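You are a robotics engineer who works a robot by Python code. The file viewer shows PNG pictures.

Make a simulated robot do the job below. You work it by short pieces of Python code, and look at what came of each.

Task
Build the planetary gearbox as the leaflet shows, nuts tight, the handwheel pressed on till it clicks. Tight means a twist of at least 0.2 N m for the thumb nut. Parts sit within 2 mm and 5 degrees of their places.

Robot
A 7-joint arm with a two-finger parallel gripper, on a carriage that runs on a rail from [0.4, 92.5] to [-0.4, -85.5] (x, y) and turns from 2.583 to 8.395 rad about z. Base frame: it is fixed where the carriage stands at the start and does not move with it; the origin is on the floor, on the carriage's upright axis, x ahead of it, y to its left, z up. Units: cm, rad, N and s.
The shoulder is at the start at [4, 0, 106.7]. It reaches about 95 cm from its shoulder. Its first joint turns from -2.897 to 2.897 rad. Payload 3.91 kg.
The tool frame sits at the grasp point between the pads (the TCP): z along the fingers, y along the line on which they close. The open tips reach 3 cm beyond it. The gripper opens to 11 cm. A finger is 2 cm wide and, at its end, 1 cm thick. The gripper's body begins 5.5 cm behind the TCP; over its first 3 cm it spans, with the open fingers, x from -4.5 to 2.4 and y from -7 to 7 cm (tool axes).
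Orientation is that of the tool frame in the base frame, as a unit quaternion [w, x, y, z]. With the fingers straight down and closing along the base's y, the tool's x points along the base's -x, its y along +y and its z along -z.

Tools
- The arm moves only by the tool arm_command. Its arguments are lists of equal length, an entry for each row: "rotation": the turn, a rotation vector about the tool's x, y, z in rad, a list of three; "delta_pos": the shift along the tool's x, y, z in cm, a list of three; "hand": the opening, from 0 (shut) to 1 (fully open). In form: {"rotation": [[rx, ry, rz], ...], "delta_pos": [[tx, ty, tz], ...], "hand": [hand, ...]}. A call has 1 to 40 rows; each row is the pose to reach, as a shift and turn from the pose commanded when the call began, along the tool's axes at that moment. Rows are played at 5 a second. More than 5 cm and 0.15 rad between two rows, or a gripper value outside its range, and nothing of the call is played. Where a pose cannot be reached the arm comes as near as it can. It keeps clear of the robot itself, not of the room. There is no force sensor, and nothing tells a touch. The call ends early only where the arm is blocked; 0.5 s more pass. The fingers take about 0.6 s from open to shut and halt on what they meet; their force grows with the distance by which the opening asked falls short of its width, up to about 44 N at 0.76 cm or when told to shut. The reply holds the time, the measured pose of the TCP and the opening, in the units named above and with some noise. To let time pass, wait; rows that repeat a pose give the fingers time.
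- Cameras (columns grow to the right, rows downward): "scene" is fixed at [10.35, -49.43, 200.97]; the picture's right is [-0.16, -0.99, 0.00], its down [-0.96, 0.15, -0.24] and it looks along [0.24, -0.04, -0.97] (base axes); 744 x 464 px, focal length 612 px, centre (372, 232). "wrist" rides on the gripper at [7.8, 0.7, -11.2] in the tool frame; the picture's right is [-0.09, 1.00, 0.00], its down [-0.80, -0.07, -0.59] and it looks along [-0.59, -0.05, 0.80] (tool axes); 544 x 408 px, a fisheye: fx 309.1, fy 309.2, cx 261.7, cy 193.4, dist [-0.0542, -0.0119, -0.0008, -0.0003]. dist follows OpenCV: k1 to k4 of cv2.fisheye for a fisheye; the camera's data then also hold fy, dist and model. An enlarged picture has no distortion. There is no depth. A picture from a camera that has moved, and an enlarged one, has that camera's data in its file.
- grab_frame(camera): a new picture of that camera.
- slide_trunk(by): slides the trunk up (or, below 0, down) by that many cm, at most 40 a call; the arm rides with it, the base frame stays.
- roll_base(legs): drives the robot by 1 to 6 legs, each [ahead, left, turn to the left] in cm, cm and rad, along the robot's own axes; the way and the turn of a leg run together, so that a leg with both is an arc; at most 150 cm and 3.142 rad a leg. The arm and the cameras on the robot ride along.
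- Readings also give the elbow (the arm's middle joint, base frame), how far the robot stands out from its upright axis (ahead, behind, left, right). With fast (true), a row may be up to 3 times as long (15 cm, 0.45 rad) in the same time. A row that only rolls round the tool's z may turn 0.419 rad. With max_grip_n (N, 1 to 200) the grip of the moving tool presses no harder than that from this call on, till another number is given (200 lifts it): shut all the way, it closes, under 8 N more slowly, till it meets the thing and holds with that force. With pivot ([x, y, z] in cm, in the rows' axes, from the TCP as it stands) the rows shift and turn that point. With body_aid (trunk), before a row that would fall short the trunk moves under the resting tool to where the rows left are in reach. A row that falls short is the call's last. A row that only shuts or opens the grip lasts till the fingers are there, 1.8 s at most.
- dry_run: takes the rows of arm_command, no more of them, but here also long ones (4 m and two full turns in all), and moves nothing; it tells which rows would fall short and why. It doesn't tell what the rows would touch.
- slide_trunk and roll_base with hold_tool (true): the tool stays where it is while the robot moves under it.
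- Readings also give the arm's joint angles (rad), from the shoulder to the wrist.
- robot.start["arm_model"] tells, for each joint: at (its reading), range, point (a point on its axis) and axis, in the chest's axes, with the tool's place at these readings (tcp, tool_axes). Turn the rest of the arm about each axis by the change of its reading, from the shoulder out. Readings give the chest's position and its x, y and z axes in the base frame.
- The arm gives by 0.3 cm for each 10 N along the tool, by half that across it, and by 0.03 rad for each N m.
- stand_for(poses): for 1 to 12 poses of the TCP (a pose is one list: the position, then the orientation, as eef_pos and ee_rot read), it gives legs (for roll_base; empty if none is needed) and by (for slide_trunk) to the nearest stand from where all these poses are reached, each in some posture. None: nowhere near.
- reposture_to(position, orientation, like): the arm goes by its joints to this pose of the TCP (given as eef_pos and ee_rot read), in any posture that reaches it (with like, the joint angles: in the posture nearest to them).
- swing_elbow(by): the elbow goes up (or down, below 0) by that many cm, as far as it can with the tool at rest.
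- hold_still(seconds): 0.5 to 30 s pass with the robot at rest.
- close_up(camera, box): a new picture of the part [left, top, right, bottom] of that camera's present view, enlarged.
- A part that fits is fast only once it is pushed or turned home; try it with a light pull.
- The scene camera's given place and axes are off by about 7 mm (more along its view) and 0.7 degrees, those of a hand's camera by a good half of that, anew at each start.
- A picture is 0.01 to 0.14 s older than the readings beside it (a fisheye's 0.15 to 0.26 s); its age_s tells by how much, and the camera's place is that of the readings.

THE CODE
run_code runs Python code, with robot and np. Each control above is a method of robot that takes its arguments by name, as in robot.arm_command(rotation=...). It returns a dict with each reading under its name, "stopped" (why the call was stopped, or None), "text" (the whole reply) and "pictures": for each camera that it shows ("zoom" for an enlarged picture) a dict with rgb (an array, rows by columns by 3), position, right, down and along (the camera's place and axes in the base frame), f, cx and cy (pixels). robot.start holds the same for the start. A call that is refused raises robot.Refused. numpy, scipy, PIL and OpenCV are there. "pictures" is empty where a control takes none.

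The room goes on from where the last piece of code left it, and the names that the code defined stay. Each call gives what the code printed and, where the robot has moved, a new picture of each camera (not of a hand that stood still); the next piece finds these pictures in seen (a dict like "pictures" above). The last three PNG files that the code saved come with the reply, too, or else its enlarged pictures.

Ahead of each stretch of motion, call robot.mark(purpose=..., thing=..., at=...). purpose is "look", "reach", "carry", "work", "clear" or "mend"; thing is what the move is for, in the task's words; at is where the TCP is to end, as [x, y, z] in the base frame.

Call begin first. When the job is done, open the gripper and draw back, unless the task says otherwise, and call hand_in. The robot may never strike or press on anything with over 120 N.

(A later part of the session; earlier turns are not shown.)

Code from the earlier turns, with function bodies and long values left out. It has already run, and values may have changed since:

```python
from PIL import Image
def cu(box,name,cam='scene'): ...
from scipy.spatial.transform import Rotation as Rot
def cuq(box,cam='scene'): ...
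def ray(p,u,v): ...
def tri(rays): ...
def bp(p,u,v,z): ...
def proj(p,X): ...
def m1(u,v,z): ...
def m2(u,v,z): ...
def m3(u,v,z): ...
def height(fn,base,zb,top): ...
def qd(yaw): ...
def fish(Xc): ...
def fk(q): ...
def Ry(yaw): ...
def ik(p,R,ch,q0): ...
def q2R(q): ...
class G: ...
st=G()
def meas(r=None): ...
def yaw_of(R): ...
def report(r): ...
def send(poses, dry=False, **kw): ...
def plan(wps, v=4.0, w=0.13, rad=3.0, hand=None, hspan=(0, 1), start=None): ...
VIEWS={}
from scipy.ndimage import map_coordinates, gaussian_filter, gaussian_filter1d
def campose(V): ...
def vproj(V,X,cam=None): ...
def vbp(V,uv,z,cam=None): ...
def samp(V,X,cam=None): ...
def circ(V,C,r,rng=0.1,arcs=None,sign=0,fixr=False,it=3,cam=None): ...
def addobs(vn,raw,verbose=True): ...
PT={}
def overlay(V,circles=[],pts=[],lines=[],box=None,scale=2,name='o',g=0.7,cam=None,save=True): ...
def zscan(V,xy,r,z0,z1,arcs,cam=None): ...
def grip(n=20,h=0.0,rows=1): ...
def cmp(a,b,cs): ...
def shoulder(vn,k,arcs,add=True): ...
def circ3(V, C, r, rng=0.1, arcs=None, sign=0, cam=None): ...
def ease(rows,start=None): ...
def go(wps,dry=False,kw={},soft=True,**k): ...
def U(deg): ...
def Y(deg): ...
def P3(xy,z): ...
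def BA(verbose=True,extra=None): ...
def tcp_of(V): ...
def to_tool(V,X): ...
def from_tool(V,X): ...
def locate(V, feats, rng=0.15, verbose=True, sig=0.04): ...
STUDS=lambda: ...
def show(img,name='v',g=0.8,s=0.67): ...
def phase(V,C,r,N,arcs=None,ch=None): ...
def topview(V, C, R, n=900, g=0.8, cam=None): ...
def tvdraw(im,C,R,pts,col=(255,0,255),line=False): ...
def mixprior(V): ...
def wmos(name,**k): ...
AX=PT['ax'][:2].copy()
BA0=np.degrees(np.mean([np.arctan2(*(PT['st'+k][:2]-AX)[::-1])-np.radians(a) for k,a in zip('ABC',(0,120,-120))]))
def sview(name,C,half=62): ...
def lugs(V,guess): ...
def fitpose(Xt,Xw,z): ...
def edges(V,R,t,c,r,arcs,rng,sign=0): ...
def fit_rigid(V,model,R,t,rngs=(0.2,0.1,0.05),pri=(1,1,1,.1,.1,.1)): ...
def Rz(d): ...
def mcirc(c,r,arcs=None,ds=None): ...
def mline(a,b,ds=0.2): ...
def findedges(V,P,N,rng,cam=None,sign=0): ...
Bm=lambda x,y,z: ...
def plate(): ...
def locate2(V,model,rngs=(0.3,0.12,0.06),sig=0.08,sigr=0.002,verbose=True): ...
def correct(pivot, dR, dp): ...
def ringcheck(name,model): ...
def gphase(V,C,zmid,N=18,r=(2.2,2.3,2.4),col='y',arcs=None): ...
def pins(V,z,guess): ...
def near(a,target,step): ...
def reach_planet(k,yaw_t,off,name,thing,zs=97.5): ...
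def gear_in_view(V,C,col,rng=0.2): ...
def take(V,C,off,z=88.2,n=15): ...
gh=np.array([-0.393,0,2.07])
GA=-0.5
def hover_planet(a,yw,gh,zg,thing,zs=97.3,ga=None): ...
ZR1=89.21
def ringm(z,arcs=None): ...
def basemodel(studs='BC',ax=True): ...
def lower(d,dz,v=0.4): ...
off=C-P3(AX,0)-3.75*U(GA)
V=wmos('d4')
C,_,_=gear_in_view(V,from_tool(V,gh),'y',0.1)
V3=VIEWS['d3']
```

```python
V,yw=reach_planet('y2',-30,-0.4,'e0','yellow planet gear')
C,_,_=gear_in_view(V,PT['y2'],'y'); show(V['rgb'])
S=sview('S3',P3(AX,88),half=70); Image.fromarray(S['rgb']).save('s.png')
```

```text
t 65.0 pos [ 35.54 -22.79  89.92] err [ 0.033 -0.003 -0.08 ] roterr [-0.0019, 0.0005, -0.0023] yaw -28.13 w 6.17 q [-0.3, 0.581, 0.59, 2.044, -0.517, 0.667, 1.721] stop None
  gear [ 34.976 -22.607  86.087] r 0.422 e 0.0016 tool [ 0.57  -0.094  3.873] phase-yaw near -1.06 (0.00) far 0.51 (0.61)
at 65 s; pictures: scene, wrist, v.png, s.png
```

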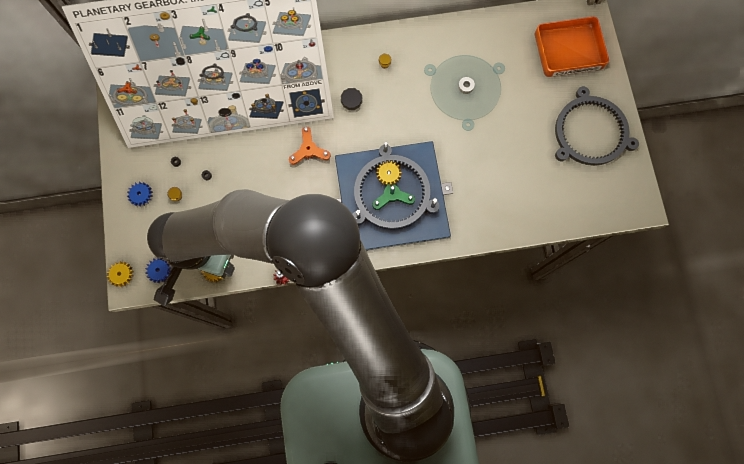

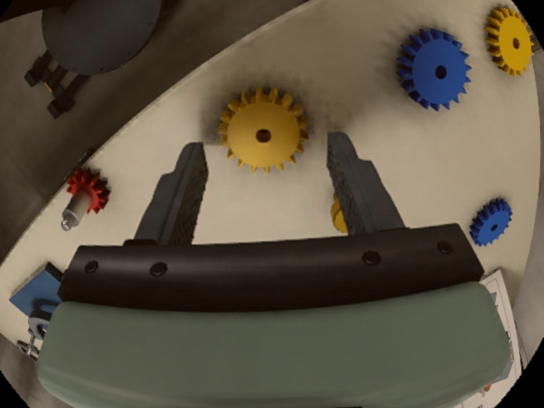

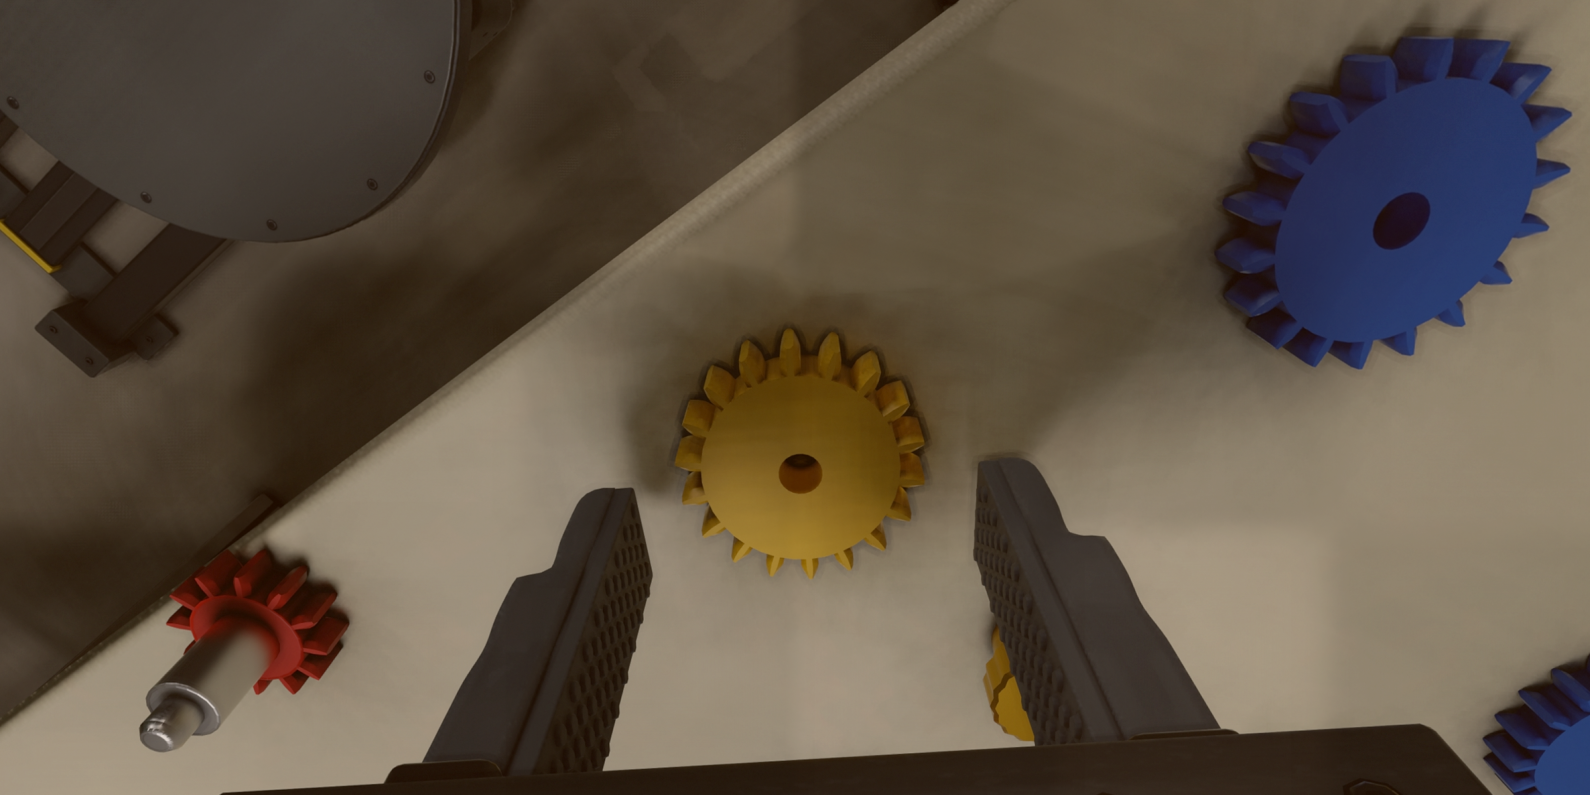

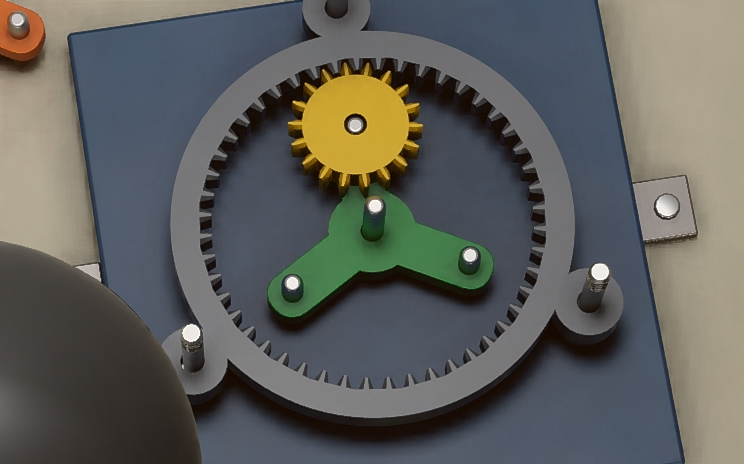

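```python
def spins(S,z,angs,ga):
    out={}
    for a in angs:
        C,r,e,_=circ(S,P3(AX,z)+3.75*U(ga+a),.23,0.08,sign=-1); out[a]=C
        print('  pin',a,C-P3(AX,0)-3.75*U(ga+a),'r %.3f e %.4f'%(r,e),'ang %.2f'%(np.degrees(np.arctan2(*(C[:2]-AX)[::-1]))))
    return out
spins(VIEWS['S1'],88.9,(0,120,240),GA); spins(S,88.9,(0,120,240),GA)
take(V,C,-0.4)
V=wmos('e1'); C,_,_=gear_in_view(V,C,'y'); gh=to_tool(V,C); print(circ3(V,C,1.955,0.08), to_tool(V,circ3(V,C,1.955,0.08)[0]))
gh[2]=0.5*(gh[2]+88.2-86.087)
hover_planet(120,-60.5,gh,90.55,'yellow planet gear')
V=wmos('e2'); locate2(V,basemodel('BC'))
def held_gear(V,col):
    C,_,_=gear_in_view(V,from_tool(V,gh),col,0.1); C3,e=circ3(V,C,1.955,0.06); print('  by rim',C3,e,to_tool(V,C3)); return C,C3
C,C3=held_gear(V,'y'); off=C-P3(AX,0)-3.75*U(GA+120); print('off',off)
overlay(V,[(PT['ax'],.26),(C,.42),(PT['stB'],.3),(PT['stC'],.3)]+[(P3(AX,88.9)+3.75*U(GA+a),.23) for a in (0,120,240)],pts=[P3(AX,ZR1)+6.05*U(BA0+3.75+7.5*i) for i in range(48)],box=[400,0,2200,1186],scale=0.9)
```

```text
pin 0 [-0.004 -0.023 88.9  ] r 0.247 e 0.0076 ang -0.86
  pin 120 [ 0.001 -0.008 88.9  ] r 0.245 e 0.0104 ang 119.54
  pin 240 [ 0.006  0.015 88.9  ] r 0.251 e 0.0109 ang -120.54
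  pin 0 [ 0.053  0.04  88.9  ] r 0.251 e 0.0100 ang 0.11
  pin 120 [ 0.114 -0.014 88.9  ] r 0.256 e 0.0067 ang 118.07
  pin 240 [ 0.146 -0.021 88.9  ] r 0.249 e 0.0076 ang -118.39
t 66.2 pos [ 35.36 -22.69  88.1 ] err [ 0.048  0.104 -0.1  ] roterr [-0.0019, 0.0005, -0.0003] yaw -28.02 w 6.17 q [-0.33, 0.613, 0.555, 2.053, -0.545, 0.623, 1.749] stop None
t 67.8 pos [ 35.36 -22.69  88.11] err [ 0.048  0.104 -0.09 ] roterr [-0.0019, 0.0005, -0.0003] yaw -28.02 w 4.78 q [-0.33, 0.613, 0.555, 2.053, -0.546, 0.623, 1.749] stop None
  gear [ 35.071 -22.595  86.087] r 0.428 e 0.0016 tool [0.304 0.008 2.068] phase-yaw near -1.26 (0.00) far 0.44 (0.62)
(array([ 35.06 , -22.589,  86.1  ]), np.float64(0.005211276050765929)) [0.316 0.007 2.055]
t 71.3 pos [ 42.41 -55.66  92.54] err [ 0.038 -0.015 -0.1  ] roterr [-0.0007, 0.0027, 0.0015] yaw -60.41 w 4.78 q [0.4, 0.365, 0.417, 2.234, -0.262, 0.592, 1.265] stop None
 loc [(50, -0.32), (65, 0.31), (89, -0.22), (18, 0.25), (60, -0.34), (0, None), (58, 1.75)] 
  tcp [ 42.353 -55.594  92.584] tcp-cmd [-0.019  0.051 -0.056] rot-cmd [0.0031, 0.0008, 0.0016]
  gear [ 42.214 -55.331  90.495] r 0.427 e 0.0015 tool [0.291 0.007 2.09 ] phase-yaw near -0.48 (0.34) far 0.48 (0.62)
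  by rim [ 42.208 -55.321  90.516] 0.0026604178548005402 [0.303 0.006 2.069]
off [-0.015  0.046 90.495]
at 71 s; pictures: scene, wrist, o.png
```

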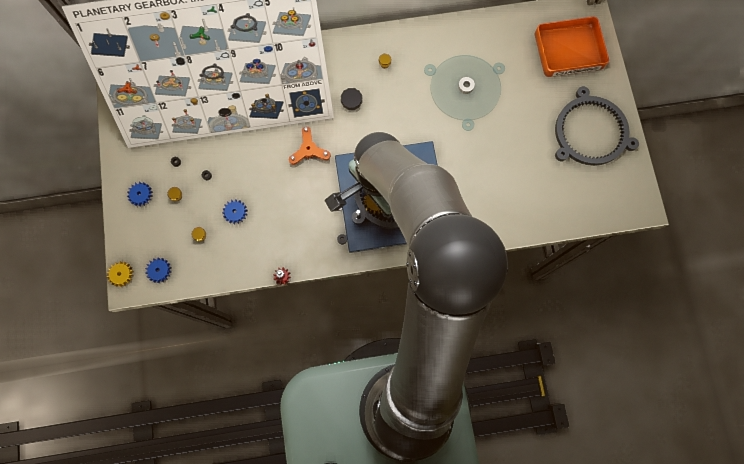

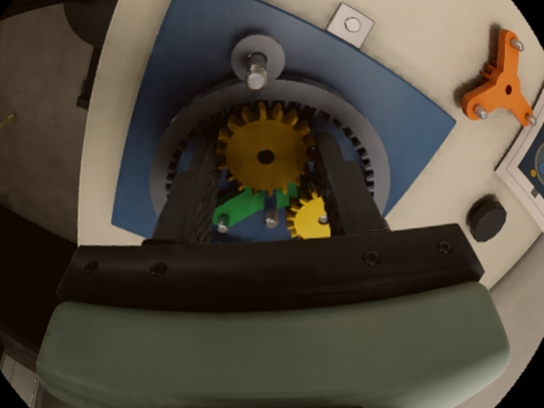

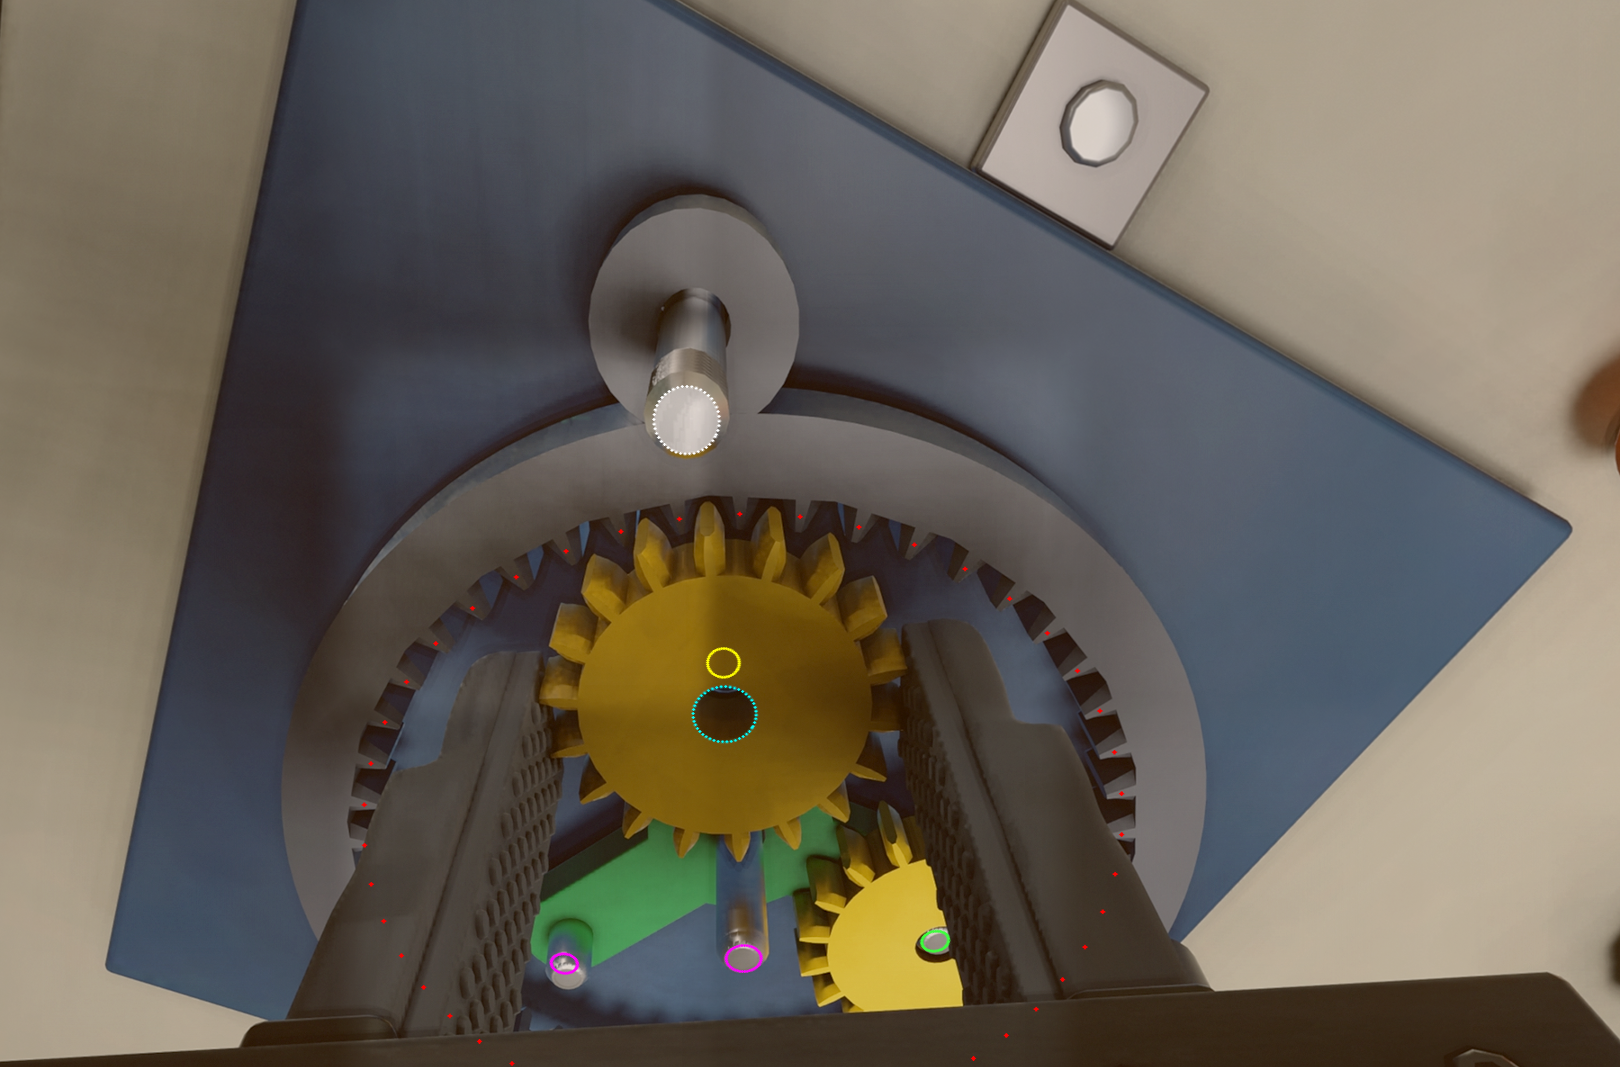

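```python
lower([0.04,-0.04],st.p[2]-91.08)
V=wmos('e3'); locate2(V,basemodel('B'))
C,C3=held_gear(V,'y'); off=C3-P3(AX,0)-3.75*U(GA+120); print('off',off)
show(V['rgb'][300:,600:1800],s=1)
```

```text
t 72.8 pos [ 42.46 -55.77  91.2 ] err [ 0.048 -0.085  0.12 ] roterr [-0.0035, 0.002, -0.0002] yaw -60.51 w 4.78 q [0.375, 0.4, 0.391, 2.239, -0.29, 0.552, 1.292] stop None
 loc [(49, -0.25), (65, 0.33), (89, -0.16), (11, 0.42), (60, -0.47), (22, 0.35)] 
  tcp [ 42.371 -55.69   91.129] tcp-cmd [-0.041 -0.004  0.049] rot-cmd [0.003, 0.0013, 0.0015]
  gear [ 42.23  -55.425  89.039] r 0.426 e 0.0017 tool [0.293 0.007 2.09 ] phase-yaw near -0.23 (0.33) far 0.40 (0.58)
  by rim [ 42.224 -55.417  89.061] 0.002551702090607535 [0.303 0.006 2.069]
off [-0.004 -0.04  89.061]
at 73 s; pictures: scene, wrist, v.png
```

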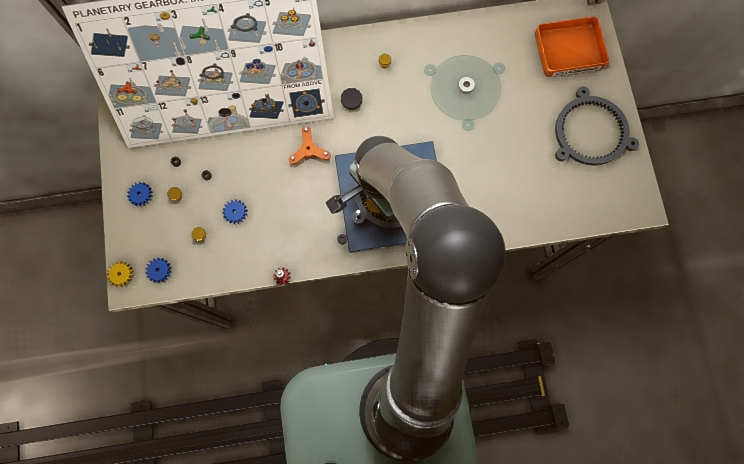

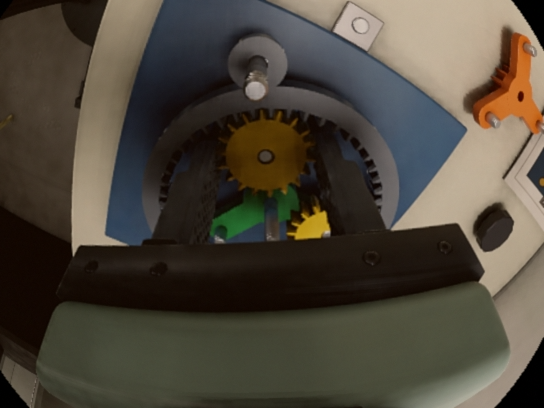

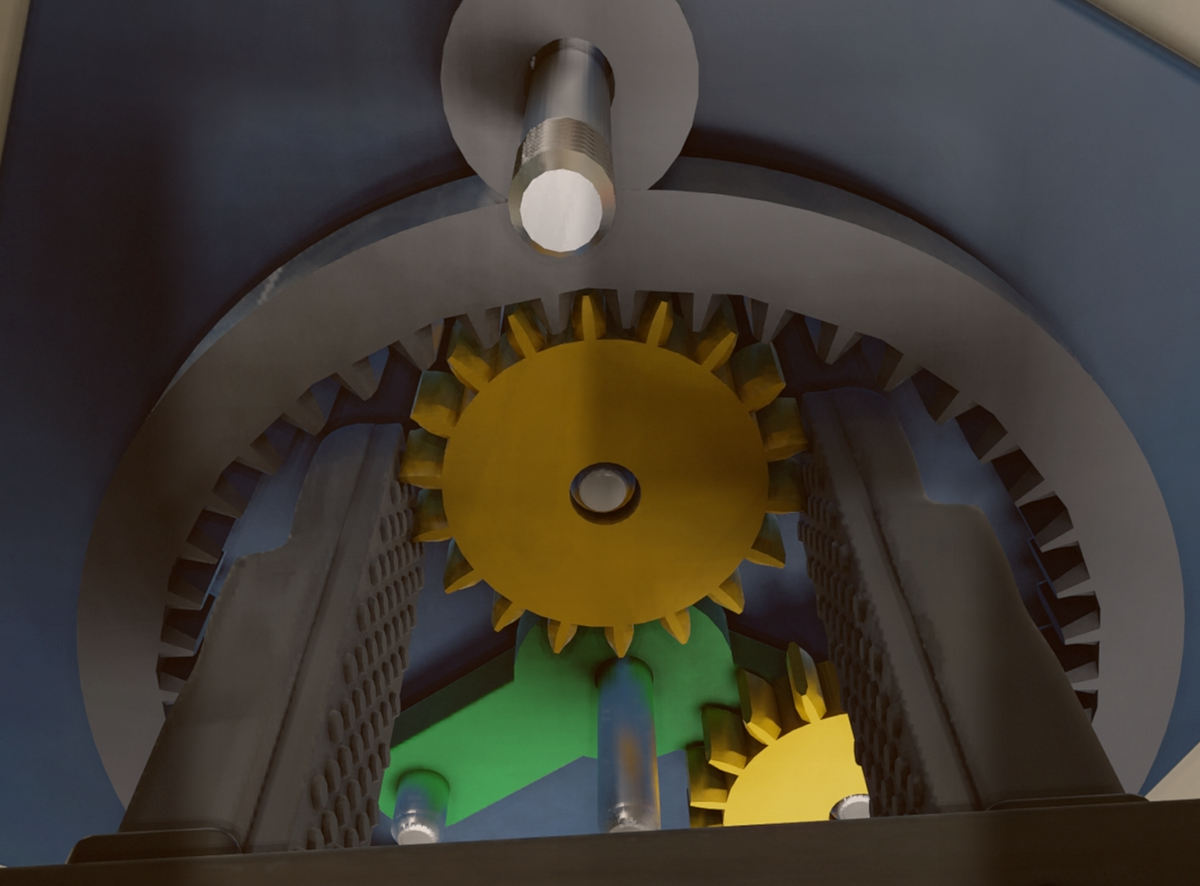

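```python
robot.mark(purpose='clear',thing='yellow planet gear',at=P3(st.p,97).tolist())
send([(st.p.copy(),st.R.copy(),5.15/11)])
PT['y3']=PT['y3']+[-0.15,0,0]
V,yw=reach_planet('y3',30,-0.4,'f0','yellow planet gear')
C,_,_=gear_in_view(V,PT['y3'],'y',0.3); show(V['rgb'],s=0.5)
S=sview('S4',P3(AX,88),half=70); Image.fromarray(S['rgb']).save('s.png'); spins(S,88.9,(0,120,240),GA)
```

```text
t 73.6 pos [ 42.49 -55.65  90.97] err [ 0.078  0.035 -0.11 ] roterr [-0.0035, 0.002, -0.0002] yaw -60.51 w 5.14 q [0.374, 0.401, 0.389, 2.241, -0.291, 0.55, 1.295] stop None
t 77.8 pos [37.31 -4.61 89.95] err [ 0.008 -0.124 -0.05 ] roterr [-0.0025, 0.0013, 0.0032] yaw 35.02 w 6.07 q [-0.517, 0.951, 0.757, 1.454, -0.714, 1.028, 0.831] stop None
  gear [36.994 -4.733 86.087] r 0.424 e 0.0026 tool [0.357 0.029 3.888] phase-yaw near -3.18 (0.13) far 0.33 (0.60)
  pin 0 [-0.001 -0.003 88.9  ] r 0.254 e 0.0108 ang -0.55
  pin 120 [ 0.025 -0.006 88.9  ] r 0.279 e 0.0093 ang 119.21
  pin 240 [ 0.023 -0.039 88.9  ] r 0.256 e 0.0092 ang -119.89
at 78 s; pictures: scene, wrist, v.png, s.png
```

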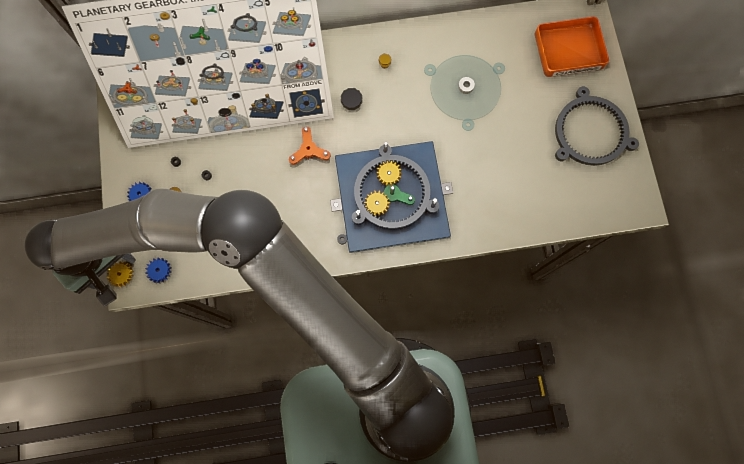

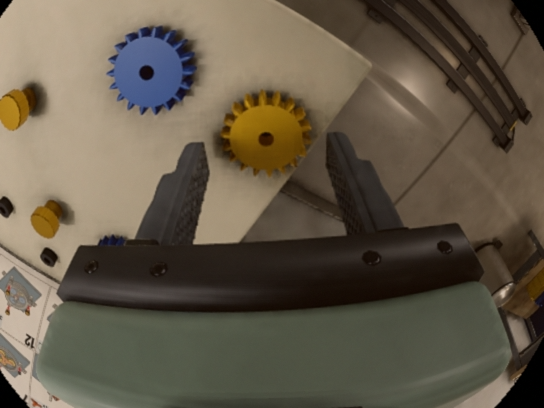

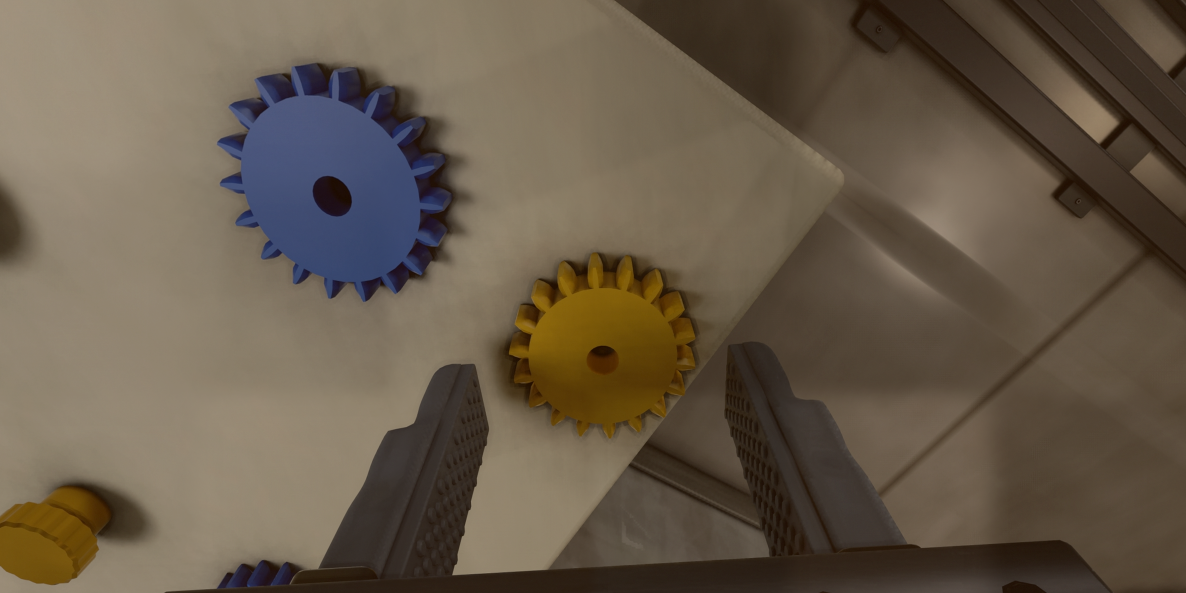

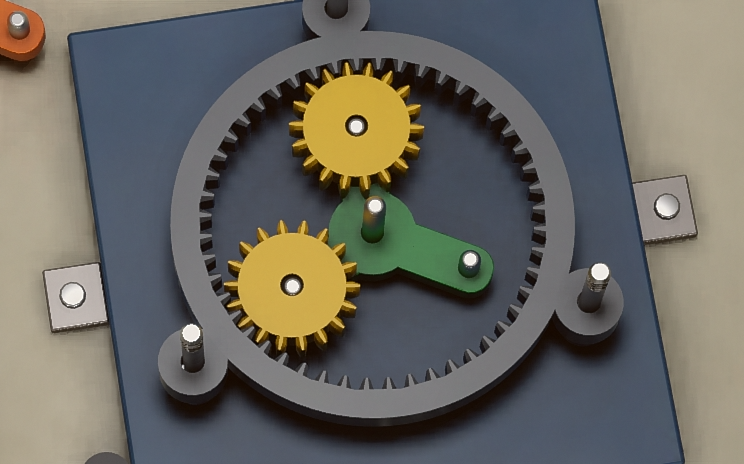

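```python
take(V,C,-0.4)
def after_grip(name,C,col):
    V=wmos(name); C,_,_=gear_in_view(V,C,col); C3,e=circ3(V,C,1.955,0.08); g=to_tool(V,C); print('  rim',to_tool(V,C3),e)
    g[2]=0.5*(g[2]+88.2-86.087); return g
gh=after_grip('f1',C,'y')
hover_planet(240,59.5,gh,90.55,'yellow planet gear')
V=wmos('f2'); locate2(V,basemodel('C'))
C,C3=held_gear(V,'y'); off=C3-P3(AX,0)-3.75*U(GA+240); print('off',off)
overlay(V,[(PT['ax'],.26),(C,.42),(PT['stB'],.3),(PT['stC'],.3)]+[(P3(AX,88.9)+3.75*U(GA+a),.23) for a in (0,120,240)],pts=[P3(AX,ZR1)+6.05*U(BA0+3.75+7.5*i) for i in range(48)],box=[600,200,1900,1186],scale=0.9)
```

```text
t 79.0 pos [37.36 -4.39 88.14] err [ 0.042  0.052 -0.06 ] roterr [-0.0025, 0.0013, 0.0032] yaw 35.02 w 6.07 q [-0.525, 0.976, 0.738, 1.457, -0.726, 0.998, 0.838] stop None
t 80.4 pos [37.36 -4.39 88.13] err [ 0.042  0.052 -0.07 ] roterr [-0.0025, 0.0013, 0.0032] yaw 35.02 w 4.78 q [-0.525, 0.976, 0.738, 1.457, -0.726, 0.998, 0.838] stop None
  gear [37.069 -4.606 86.087] r 0.431 e 0.0037 tool [0.328 0.    2.078] phase-yaw near -4.15 (0.05) far -0.03 (0.60)
  rim [0.373 0.007 2.001] 0.003783256291892513
t 85.0 pos [ 42.36 -61.69  92.63] err [ 0.021 -0.101 -0.016] roterr [0.0025, 0.0037, 0.0026] yaw 59.65 w 4.77 q [1.026, 0.569, 1.005, 2.215, -0.737, 0.745, -0.552] stop None
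 loc [(45, 0.14), (20, 0.06), (83, 0.02), (77, -0.31), (60, 0.01), (60, 1.34)] 
  tcp [ 42.31  -61.543  92.625] tcp-cmd [-0.029  0.047 -0.021] rot-cmd [-0.0027, 0.0083, 0.0016]
  gear [ 42.129 -61.822  90.531] r 0.429 e 0.0016 tool [0.318 0.003 2.096] phase-yaw near -0.72 (0.41) far -0.04 (0.62)
  by rim [ 42.103 -61.857  90.609] 0.003437044962630087 [0.363 0.008 2.018]
off [-0.069  0.015 90.609]
at 85 s; pictures: scene, wrist, o.png
```

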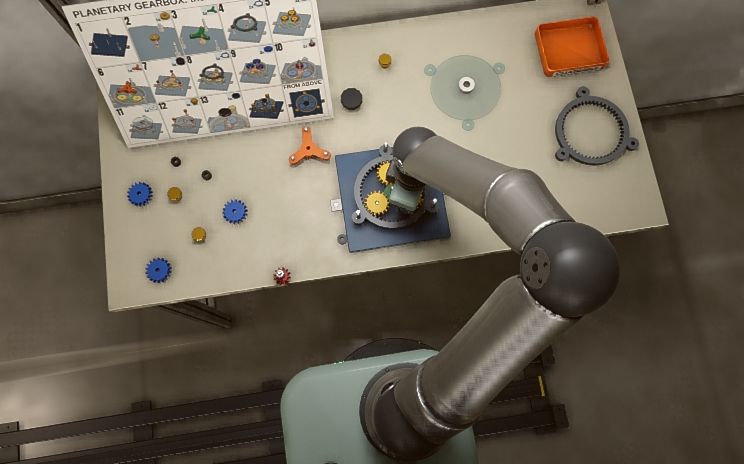

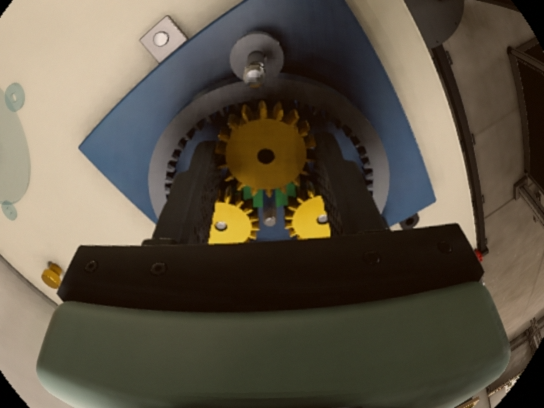

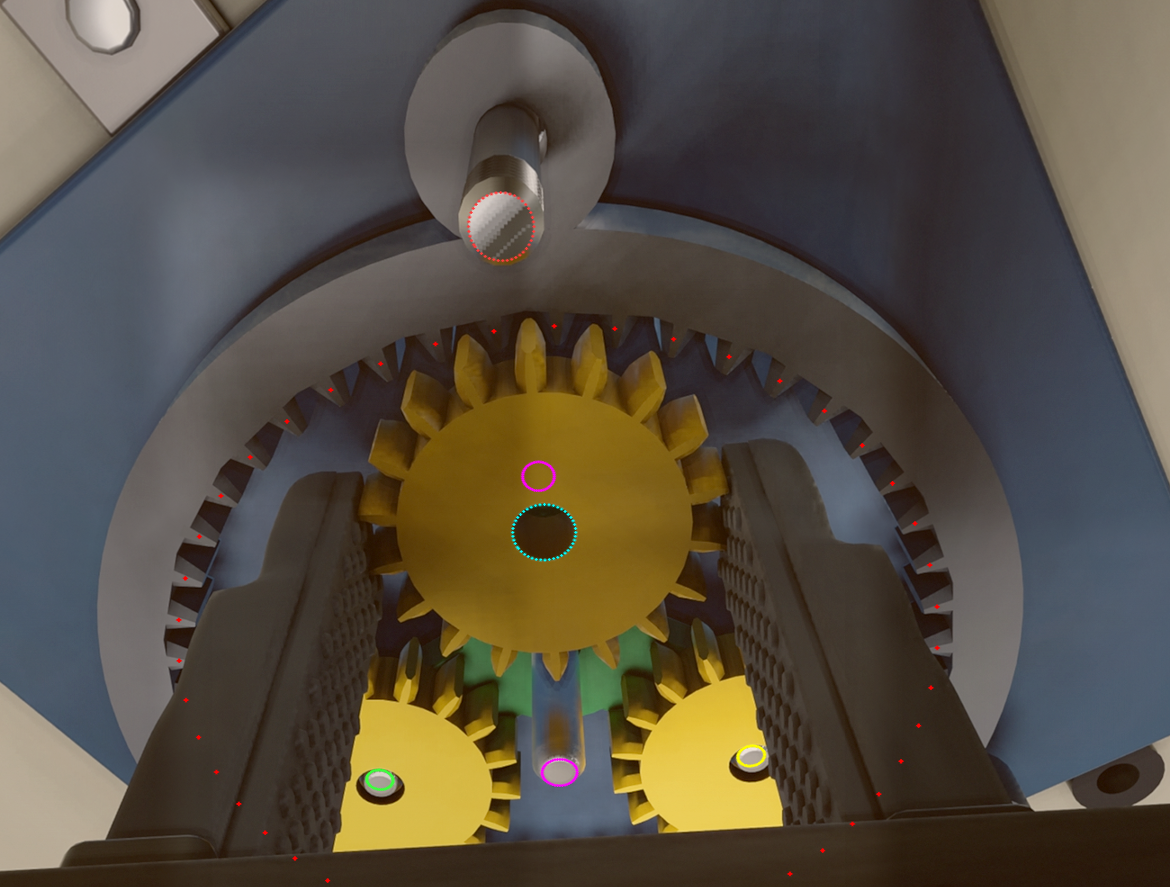

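```python
lower([0.06,-0.05],st.p[2]-91.04)
V=wmos('f3'); locate2(V,basemodel('C'))
C,C3=held_gear(V,'y'); off=C3-P3(AX,0)-3.75*U(GA+240); print('off',off)
show(V['rgb'][300:,600:1800],s=0.8)
# the sun under the orange carrier, from stored views
def carrier_pose(V,c,a0,ztop):
    M=[(np.zeros(3),.42,None)]+[(3.75*U(a),.895,[(a-80,a+80)]) for a in (0,120,240)]
    return fit_rigid(V,M,Rz(a0),P3(c,ztop),rngs=(0.2,0.1,0.05),pri=(1,1,.05,.003,.003,.1))
ims=[]
for vn in ['b1','d0','a1','d2']:
    W=VIEWS[vn]; R_,t_=carrier_pose(W,PT['o'],-1.1,87.22); a_=np.degrees(Rot.from_matrix(R_).as_rotvec())[2]
    c=P3(t_,85.3); im=topview(W,c,3,450,g=0.6); tvdraw(im,c,3,np.array([c+1.72*U(a_+15+30*i) for i in range(12)]),col=(0,255,255)); ims.append(im)
Image.fromarray(np.hstack(ims)).save('g.png')
```

```text
t 86.5 pos [ 42.37 -61.65  91.14] err [-0.029 -0.011  0.1  ] roterr [0.0007, 0.0027, 0.0026] yaw 59.65 w 4.77 q [0.99, 0.595, 0.96, 2.22, -0.775, 0.716, -0.52] stop None
 loc [(44, 0.11), (11, 0.05), (83, -0.05), (76, -0.26), (58, -0.63), (21, 1.75)] 
  tcp [ 42.348 -61.549  91.079] tcp-cmd [-0.051  0.091  0.039] rot-cmd [-0.0038, 0.0079, 0.0015]
  gear [ 42.167 -61.83   88.985] r 0.428 e 0.0017 tool [0.319 0.003 2.096] phase-yaw near 0.26 (0.19) far -0.30 (0.60)
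  by rim [ 42.142 -61.865  89.063] 0.003248545639915945 [0.362 0.008 2.018]
off [-0.031  0.007 89.063]
code39:9: RuntimeWarning: invalid value encountered in divide
  j=np.argmax(m[:,2:-2],1)+2; i=np.arange(len(th)); w=np.maximum(m[i,j],0); w=np.sqrt(np.minimum(w/np.median(w),1))
Traceback (most recent call last):
  File "code61", line 12, in <module>
    W=VIEWS[vn]; R_,t_=carrier_pose(W,PT['o'],-1.1,87.22); a_=np.degrees(Rot.from_matrix(R_).as_rotvec())[2]
                       ~~~~~~~~~~~~^^^^^^^^^^^^^^^^^^^^^^
  File "code61", line 9, in carrier_pose
    return fit_rigid(V,M,Rz(a0),P3(c,ztop),rngs=(0.2,0.1,0.05),pri=(1,1,.05,.003,.003,.1))
  File "code39", line 23, in fit_rigid
    s=least_squares(f,x,loss='cauchy',f_scale=1.5); x=s.x
ValueError: Residuals are not finite in the initial point.
at 86 s; pictures: scene, wrist, v.png
```

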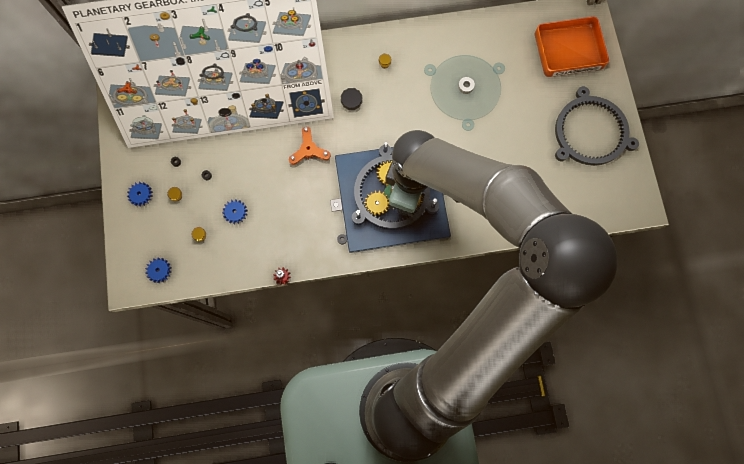

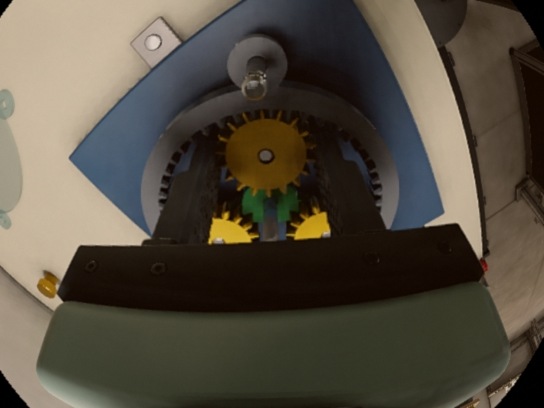

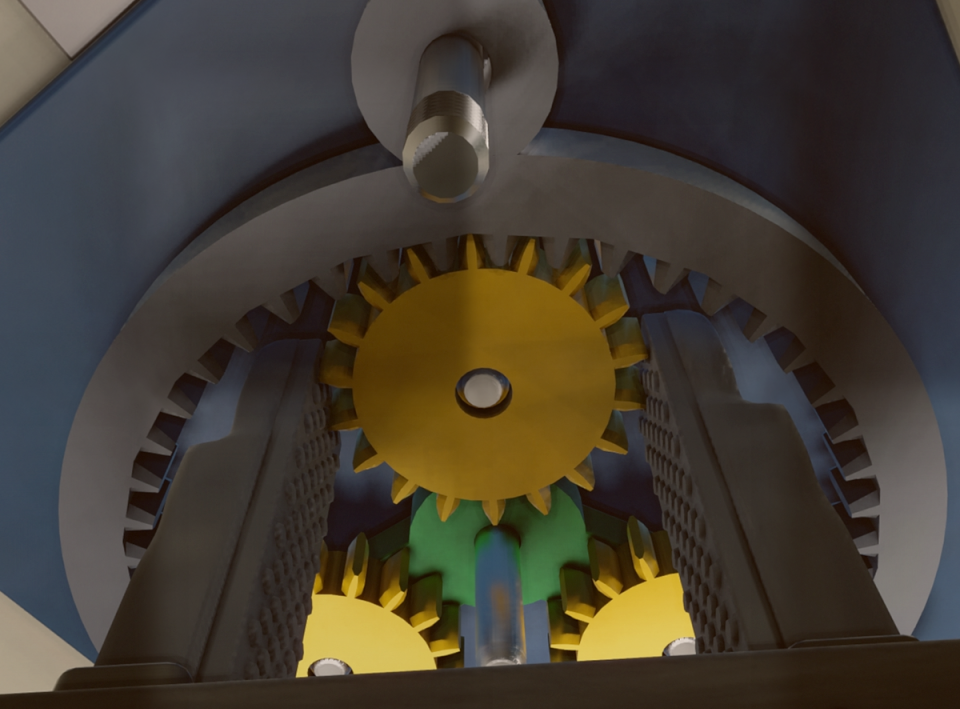

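```python
S0=VIEWS['S0']; bl=vbp(S0,[769,888],85.04)[0]; br=vbp(S0,[2002,712],85.04)[0]; print(bl,br)
for z in (95,100,105,110,115): 
    q=vbp(S0,[390,30],z)[0]; print(q,np.linalg.norm(q-bl))
def edges(V,R,t,c,r,arcs,rng,sign=0):
    th=np.radians(np.arange(0,360,3.)) if arcs is None else np.radians(np.concatenate([np.arange(a,b,min(3,6/r)) for a,b in arcs]))
    rr=r+np.linspace(-rng,rng,61)
    Xl=np.stack([c[0]+np.outer(np.cos(th),rr),c[1]+np.outer(np.sin(th),rr),np.full((len(th),61),float(c[2]))],-1)
    X=Xl@R.T+t
    I=np.log(samp(V,X)+25); g=gaussian_filter1d(I,0.012/(rng/30),axis=1,order=1,mode='nearest')
    m=np.linalg.norm(g,axis=2) if sign==0 else sign*g.sum(2)
    j=np.argmax(m[:,2:-2],1)+2; i=np.arange(len(th)); w=np.maximum(m[i,j],0); w=np.sqrt(np.minimum(w/(np.median(w)+1e-6),1))
    uv=vproj(V,X[i,j]); H,W=V['rgb'].shape[:2]
    return uv,w*((uv[:,0]>8)&(uv[:,0]<W-8)&(uv[:,1]>8)&(uv[:,1]<H-8))
ims=[]
for vn in ['b1','d0','a1','e2']:
    W=VIEWS[vn]; R_,t_=carrier_pose(W,PT['o'],-1.1,87.22); a_=np.degrees(Rot.from_matrix(R_).as_rotvec())[2]
    c=P3(t_,85.3); im=topview(W,c,3,450,g=0.6); tvdraw(im,c,3,np.array([c+1.72*U(a_+15+30*i) for i in range(12)]),col=(0,255,255)); ims.append(im)
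Image.fromarray(np.hstack(ims)).save('g2.png')
```

```text
[62.876 -7.799 85.04 ] [ 62.508 -49.754  85.04 ]
[90.281 -1.151 95.   ] 29.907119640936898
[ 86.51   -3.399 100.   ] 28.314497971672754
[ 82.739  -5.647 105.   ] 28.240764410987122
[ 78.967  -7.895 110.   ] 29.697234595233994
[ 75.196 -10.143 115.   ] 32.47869608913384
  fit: med err [np.float64(0.0002), np.float64(0.0), np.float64(0.0055), np.float64(0.0)] t [ 55.995 -43.805  87.356] rot deg [ 0.017 -0.021 -0.752]
  fit: med err [np.float64(0.0026), np.float64(0.0079), np.float64(0.0122), np.float64(0.0)] t [ 56.055 -43.708  87.369] rot deg [-0.802  0.359 -0.831]
  fit: med err [np.float64(0.009), np.float64(0.0), np.float64(0.0095), np.float64(0.0058)] t [ 56.06  -43.869  87.251] rot deg [-0.308 -1.048 -1.316]
  fit: med err [np.float64(0.0), np.float64(0.0), np.float64(0.0), np.float64(0.0075)] t [ 56.033 -43.891  87.221] rot deg [-0.01   0.004 -1.225]
at 86 s; pictures: g2.png
```

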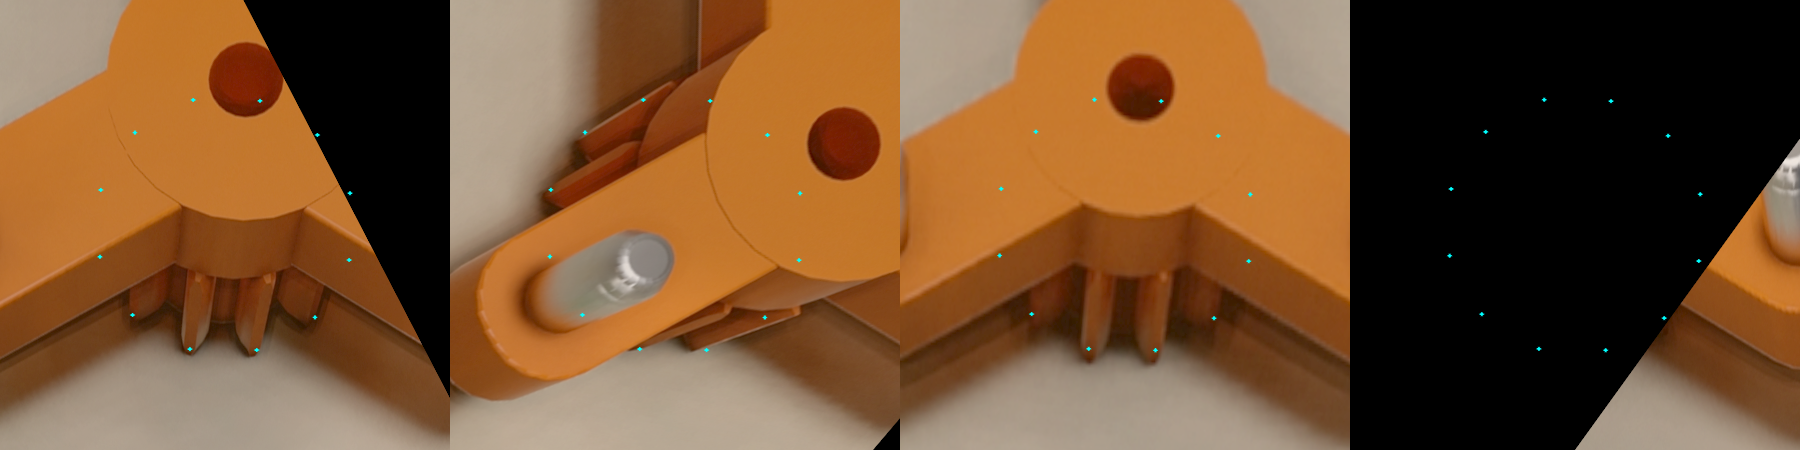

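```python
robot.mark(purpose='clear',thing='yellow planet gear',at=P3(st.p,97).tolist())
send([(st.p.copy(),st.R.copy(),5.15/11)])
oc=np.array([56.06,-43.86,87.22]); oa=-1.1
tg=P3(oc+2.5*U(oa),91.8)
robot.mark(purpose='reach',thing='orange carrier with sun gear',at=P3(tg,89.55).tolist())
go([(P3(st.p,97.8),st.R),(P3(tg,97.5),Y(oa)),(tg,Y(oa))],rad=2.2,hand=3.4/11,hspan=(0.25,0.7))
V=wmos('g0'); R_,t_=carrier_pose(V,oc,oa,87.22); print(to_tool(V,t_)); show(V['rgb'],s=0.5)
```

```text
t 86.9 pos [ 42.4  -61.46  90.85] err [ 0.001  0.179 -0.19 ] roterr [0.0035, 0.002, 0.0026] yaw 59.65 w 5.18 q [0.988, 0.597, 0.958, 2.22, -0.778, 0.714, -0.52] stop None
t 90.1 pos [ 58.38 -43.91  91.81] err [-0.18  -0.002  0.01 ] roterr [-0.006, -0.0039, 0.0052] yaw -0.80 w 3.4 q [0.278, 0.792, 0.682, 1.641, -0.602, 0.927, 0.648] stop None
  fit: med err [np.float64(0.0073), np.float64(0.0038), np.float64(0.0125), np.float64(0.0101)] t [ 56.104 -43.878  87.201] rot deg [-0.017  0.035 -1.179]
[2.376 0.005 4.599]
at 90 s; pictures: scene, wrist, v.png
```

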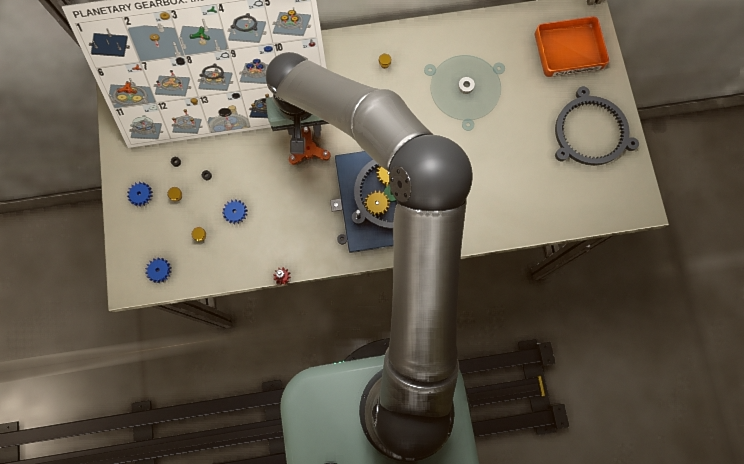

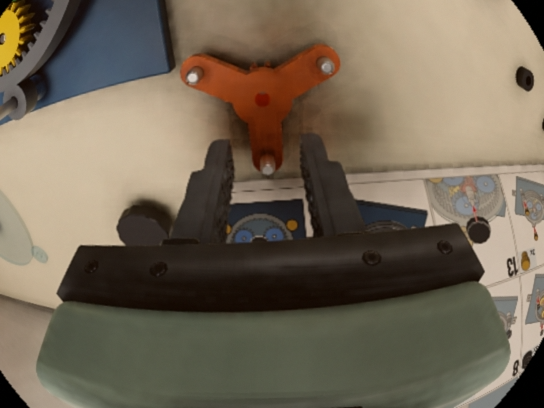

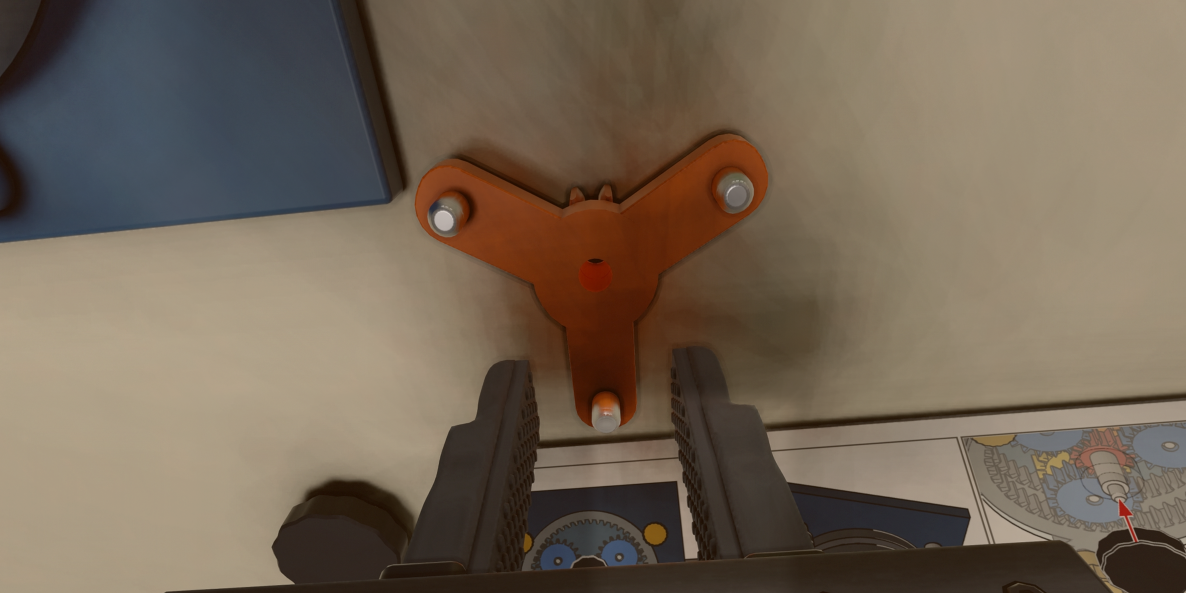

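```python
go([(P3(st.p+[0.1,0,0],89.52),Y(-1.3))],v=1.2); grip(30)
V=wmos('g1')
def carrier_pose(V,R,t,pri=(1,1,.3,.02,.02,.1)):
    M=[(np.zeros(3),.42,None),(np.zeros(3),1.595,[(40,80),(160,200),(280,320)])]+[(3.75*U(a),.885,[(a-80,a+80)]) for a in (120,240)]+[(P3(3.75*U(a),1.03),.215,None) for a in (0,120,240)]
    return fit_rigid(V,M,R,t,rngs=(0.15,0.08,0.05),pri=pri)
R1o,t1o=carrier_pose(V,Rz(-1.1),P3(t_,87.22),pri=(1,1,.1,.005,.005,.1)); p1o,Rt1o=tcp_of(V); oh=to_tool(V,t1o); print(oh)
ya=BA0+(np.degrees(yaw_of(Rt1o))-np.degrees(Rot.from_matrix(R1o).as_rotvec()[2])); R=Y(ya); tg=P3(AX,93.85)-R@oh
robot.mark(purpose='carry',thing='orange carrier with sun gear',at=P3(tg,92.4).tolist())
go([(P3(st.p,99),st.R),(P3(tg,99),R),(tg,R)],rad=1.5,v=3.5)
V=wmos('g2'); locate2(V,basemodel('BC',ax=False))
p2_,Rt2=tcp_of(V); R2,t2=carrier_pose(V,Rt2@Rt1o.T@R1o,p2_+Rt2@Rt1o.T@(t1o-p1o))
print('bottom',t2+R2@[0,0,-2.2]-P3(AX,PT['ax'][2]),to_tool(V,t2))
show(V['rgb'])
```

```text
t 91.2 pos [ 58.74 -43.88  89.52] err [0.08  0.028 0.   ] roterr [-0.004, -0.004, -0.0013] yaw -1.38 w 3.4 q [0.258, 0.826, 0.653, 1.642, -0.62, 0.888, 0.668] stop None
t 92.7 pos [ 58.74 -43.87  89.5 ] err [ 0.08   0.038 -0.02 ] roterr [-0.004, -0.004, -0.0013] yaw -1.38 w 1.71 q [0.258, 0.826, 0.653, 1.642, -0.62, 0.888, 0.668] stop None
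  fit: med err [np.float64(0.0093), np.float64(0.0039), np.float64(0.0075), np.float64(0.0069), np.float64(0.0163), np.float64(0.0037), np.float64(0.003)] t [ 56.207 -43.847  87.223] rot deg [ 0.019  0.62  -1.085]
[ 2.498 -0.011  2.282]
t 95.6 pos [ 46.61 -58.57  96.17] err [0.037 0.088 0.038] roterr [-0.002, -0.002, 0.0036] yaw -0.46 w 1.71 q [0.756, 0.457, 0.789, 2.073, -0.459, 0.789, 0.323] stop None
 loc [(56, -0.02), (71, -0.14), (0, None), (79, -0.25), (60, 0.34), (53, 0.17)] 
  tcp [ 46.527 -58.614  96.162] tcp-cmd [-0.046  0.044  0.03 ] rot-cmd [-0.0006, 0.0012, 0.003]
  fit: med err [np.float64(0.0051), np.float64(0.0041), np.float64(0.0069), np.float64(0.009), np.float64(0.012), np.float64(0.0038), np.float64(0.0028)] t [ 44.026 -58.599  93.881] rot deg [ 0.243  0.85  -0.18 ]
bottom [-0.082  0.052  0.555] [ 2.499 -0.004  2.283]
at 96 s; pictures: scene, wrist, v.png
```

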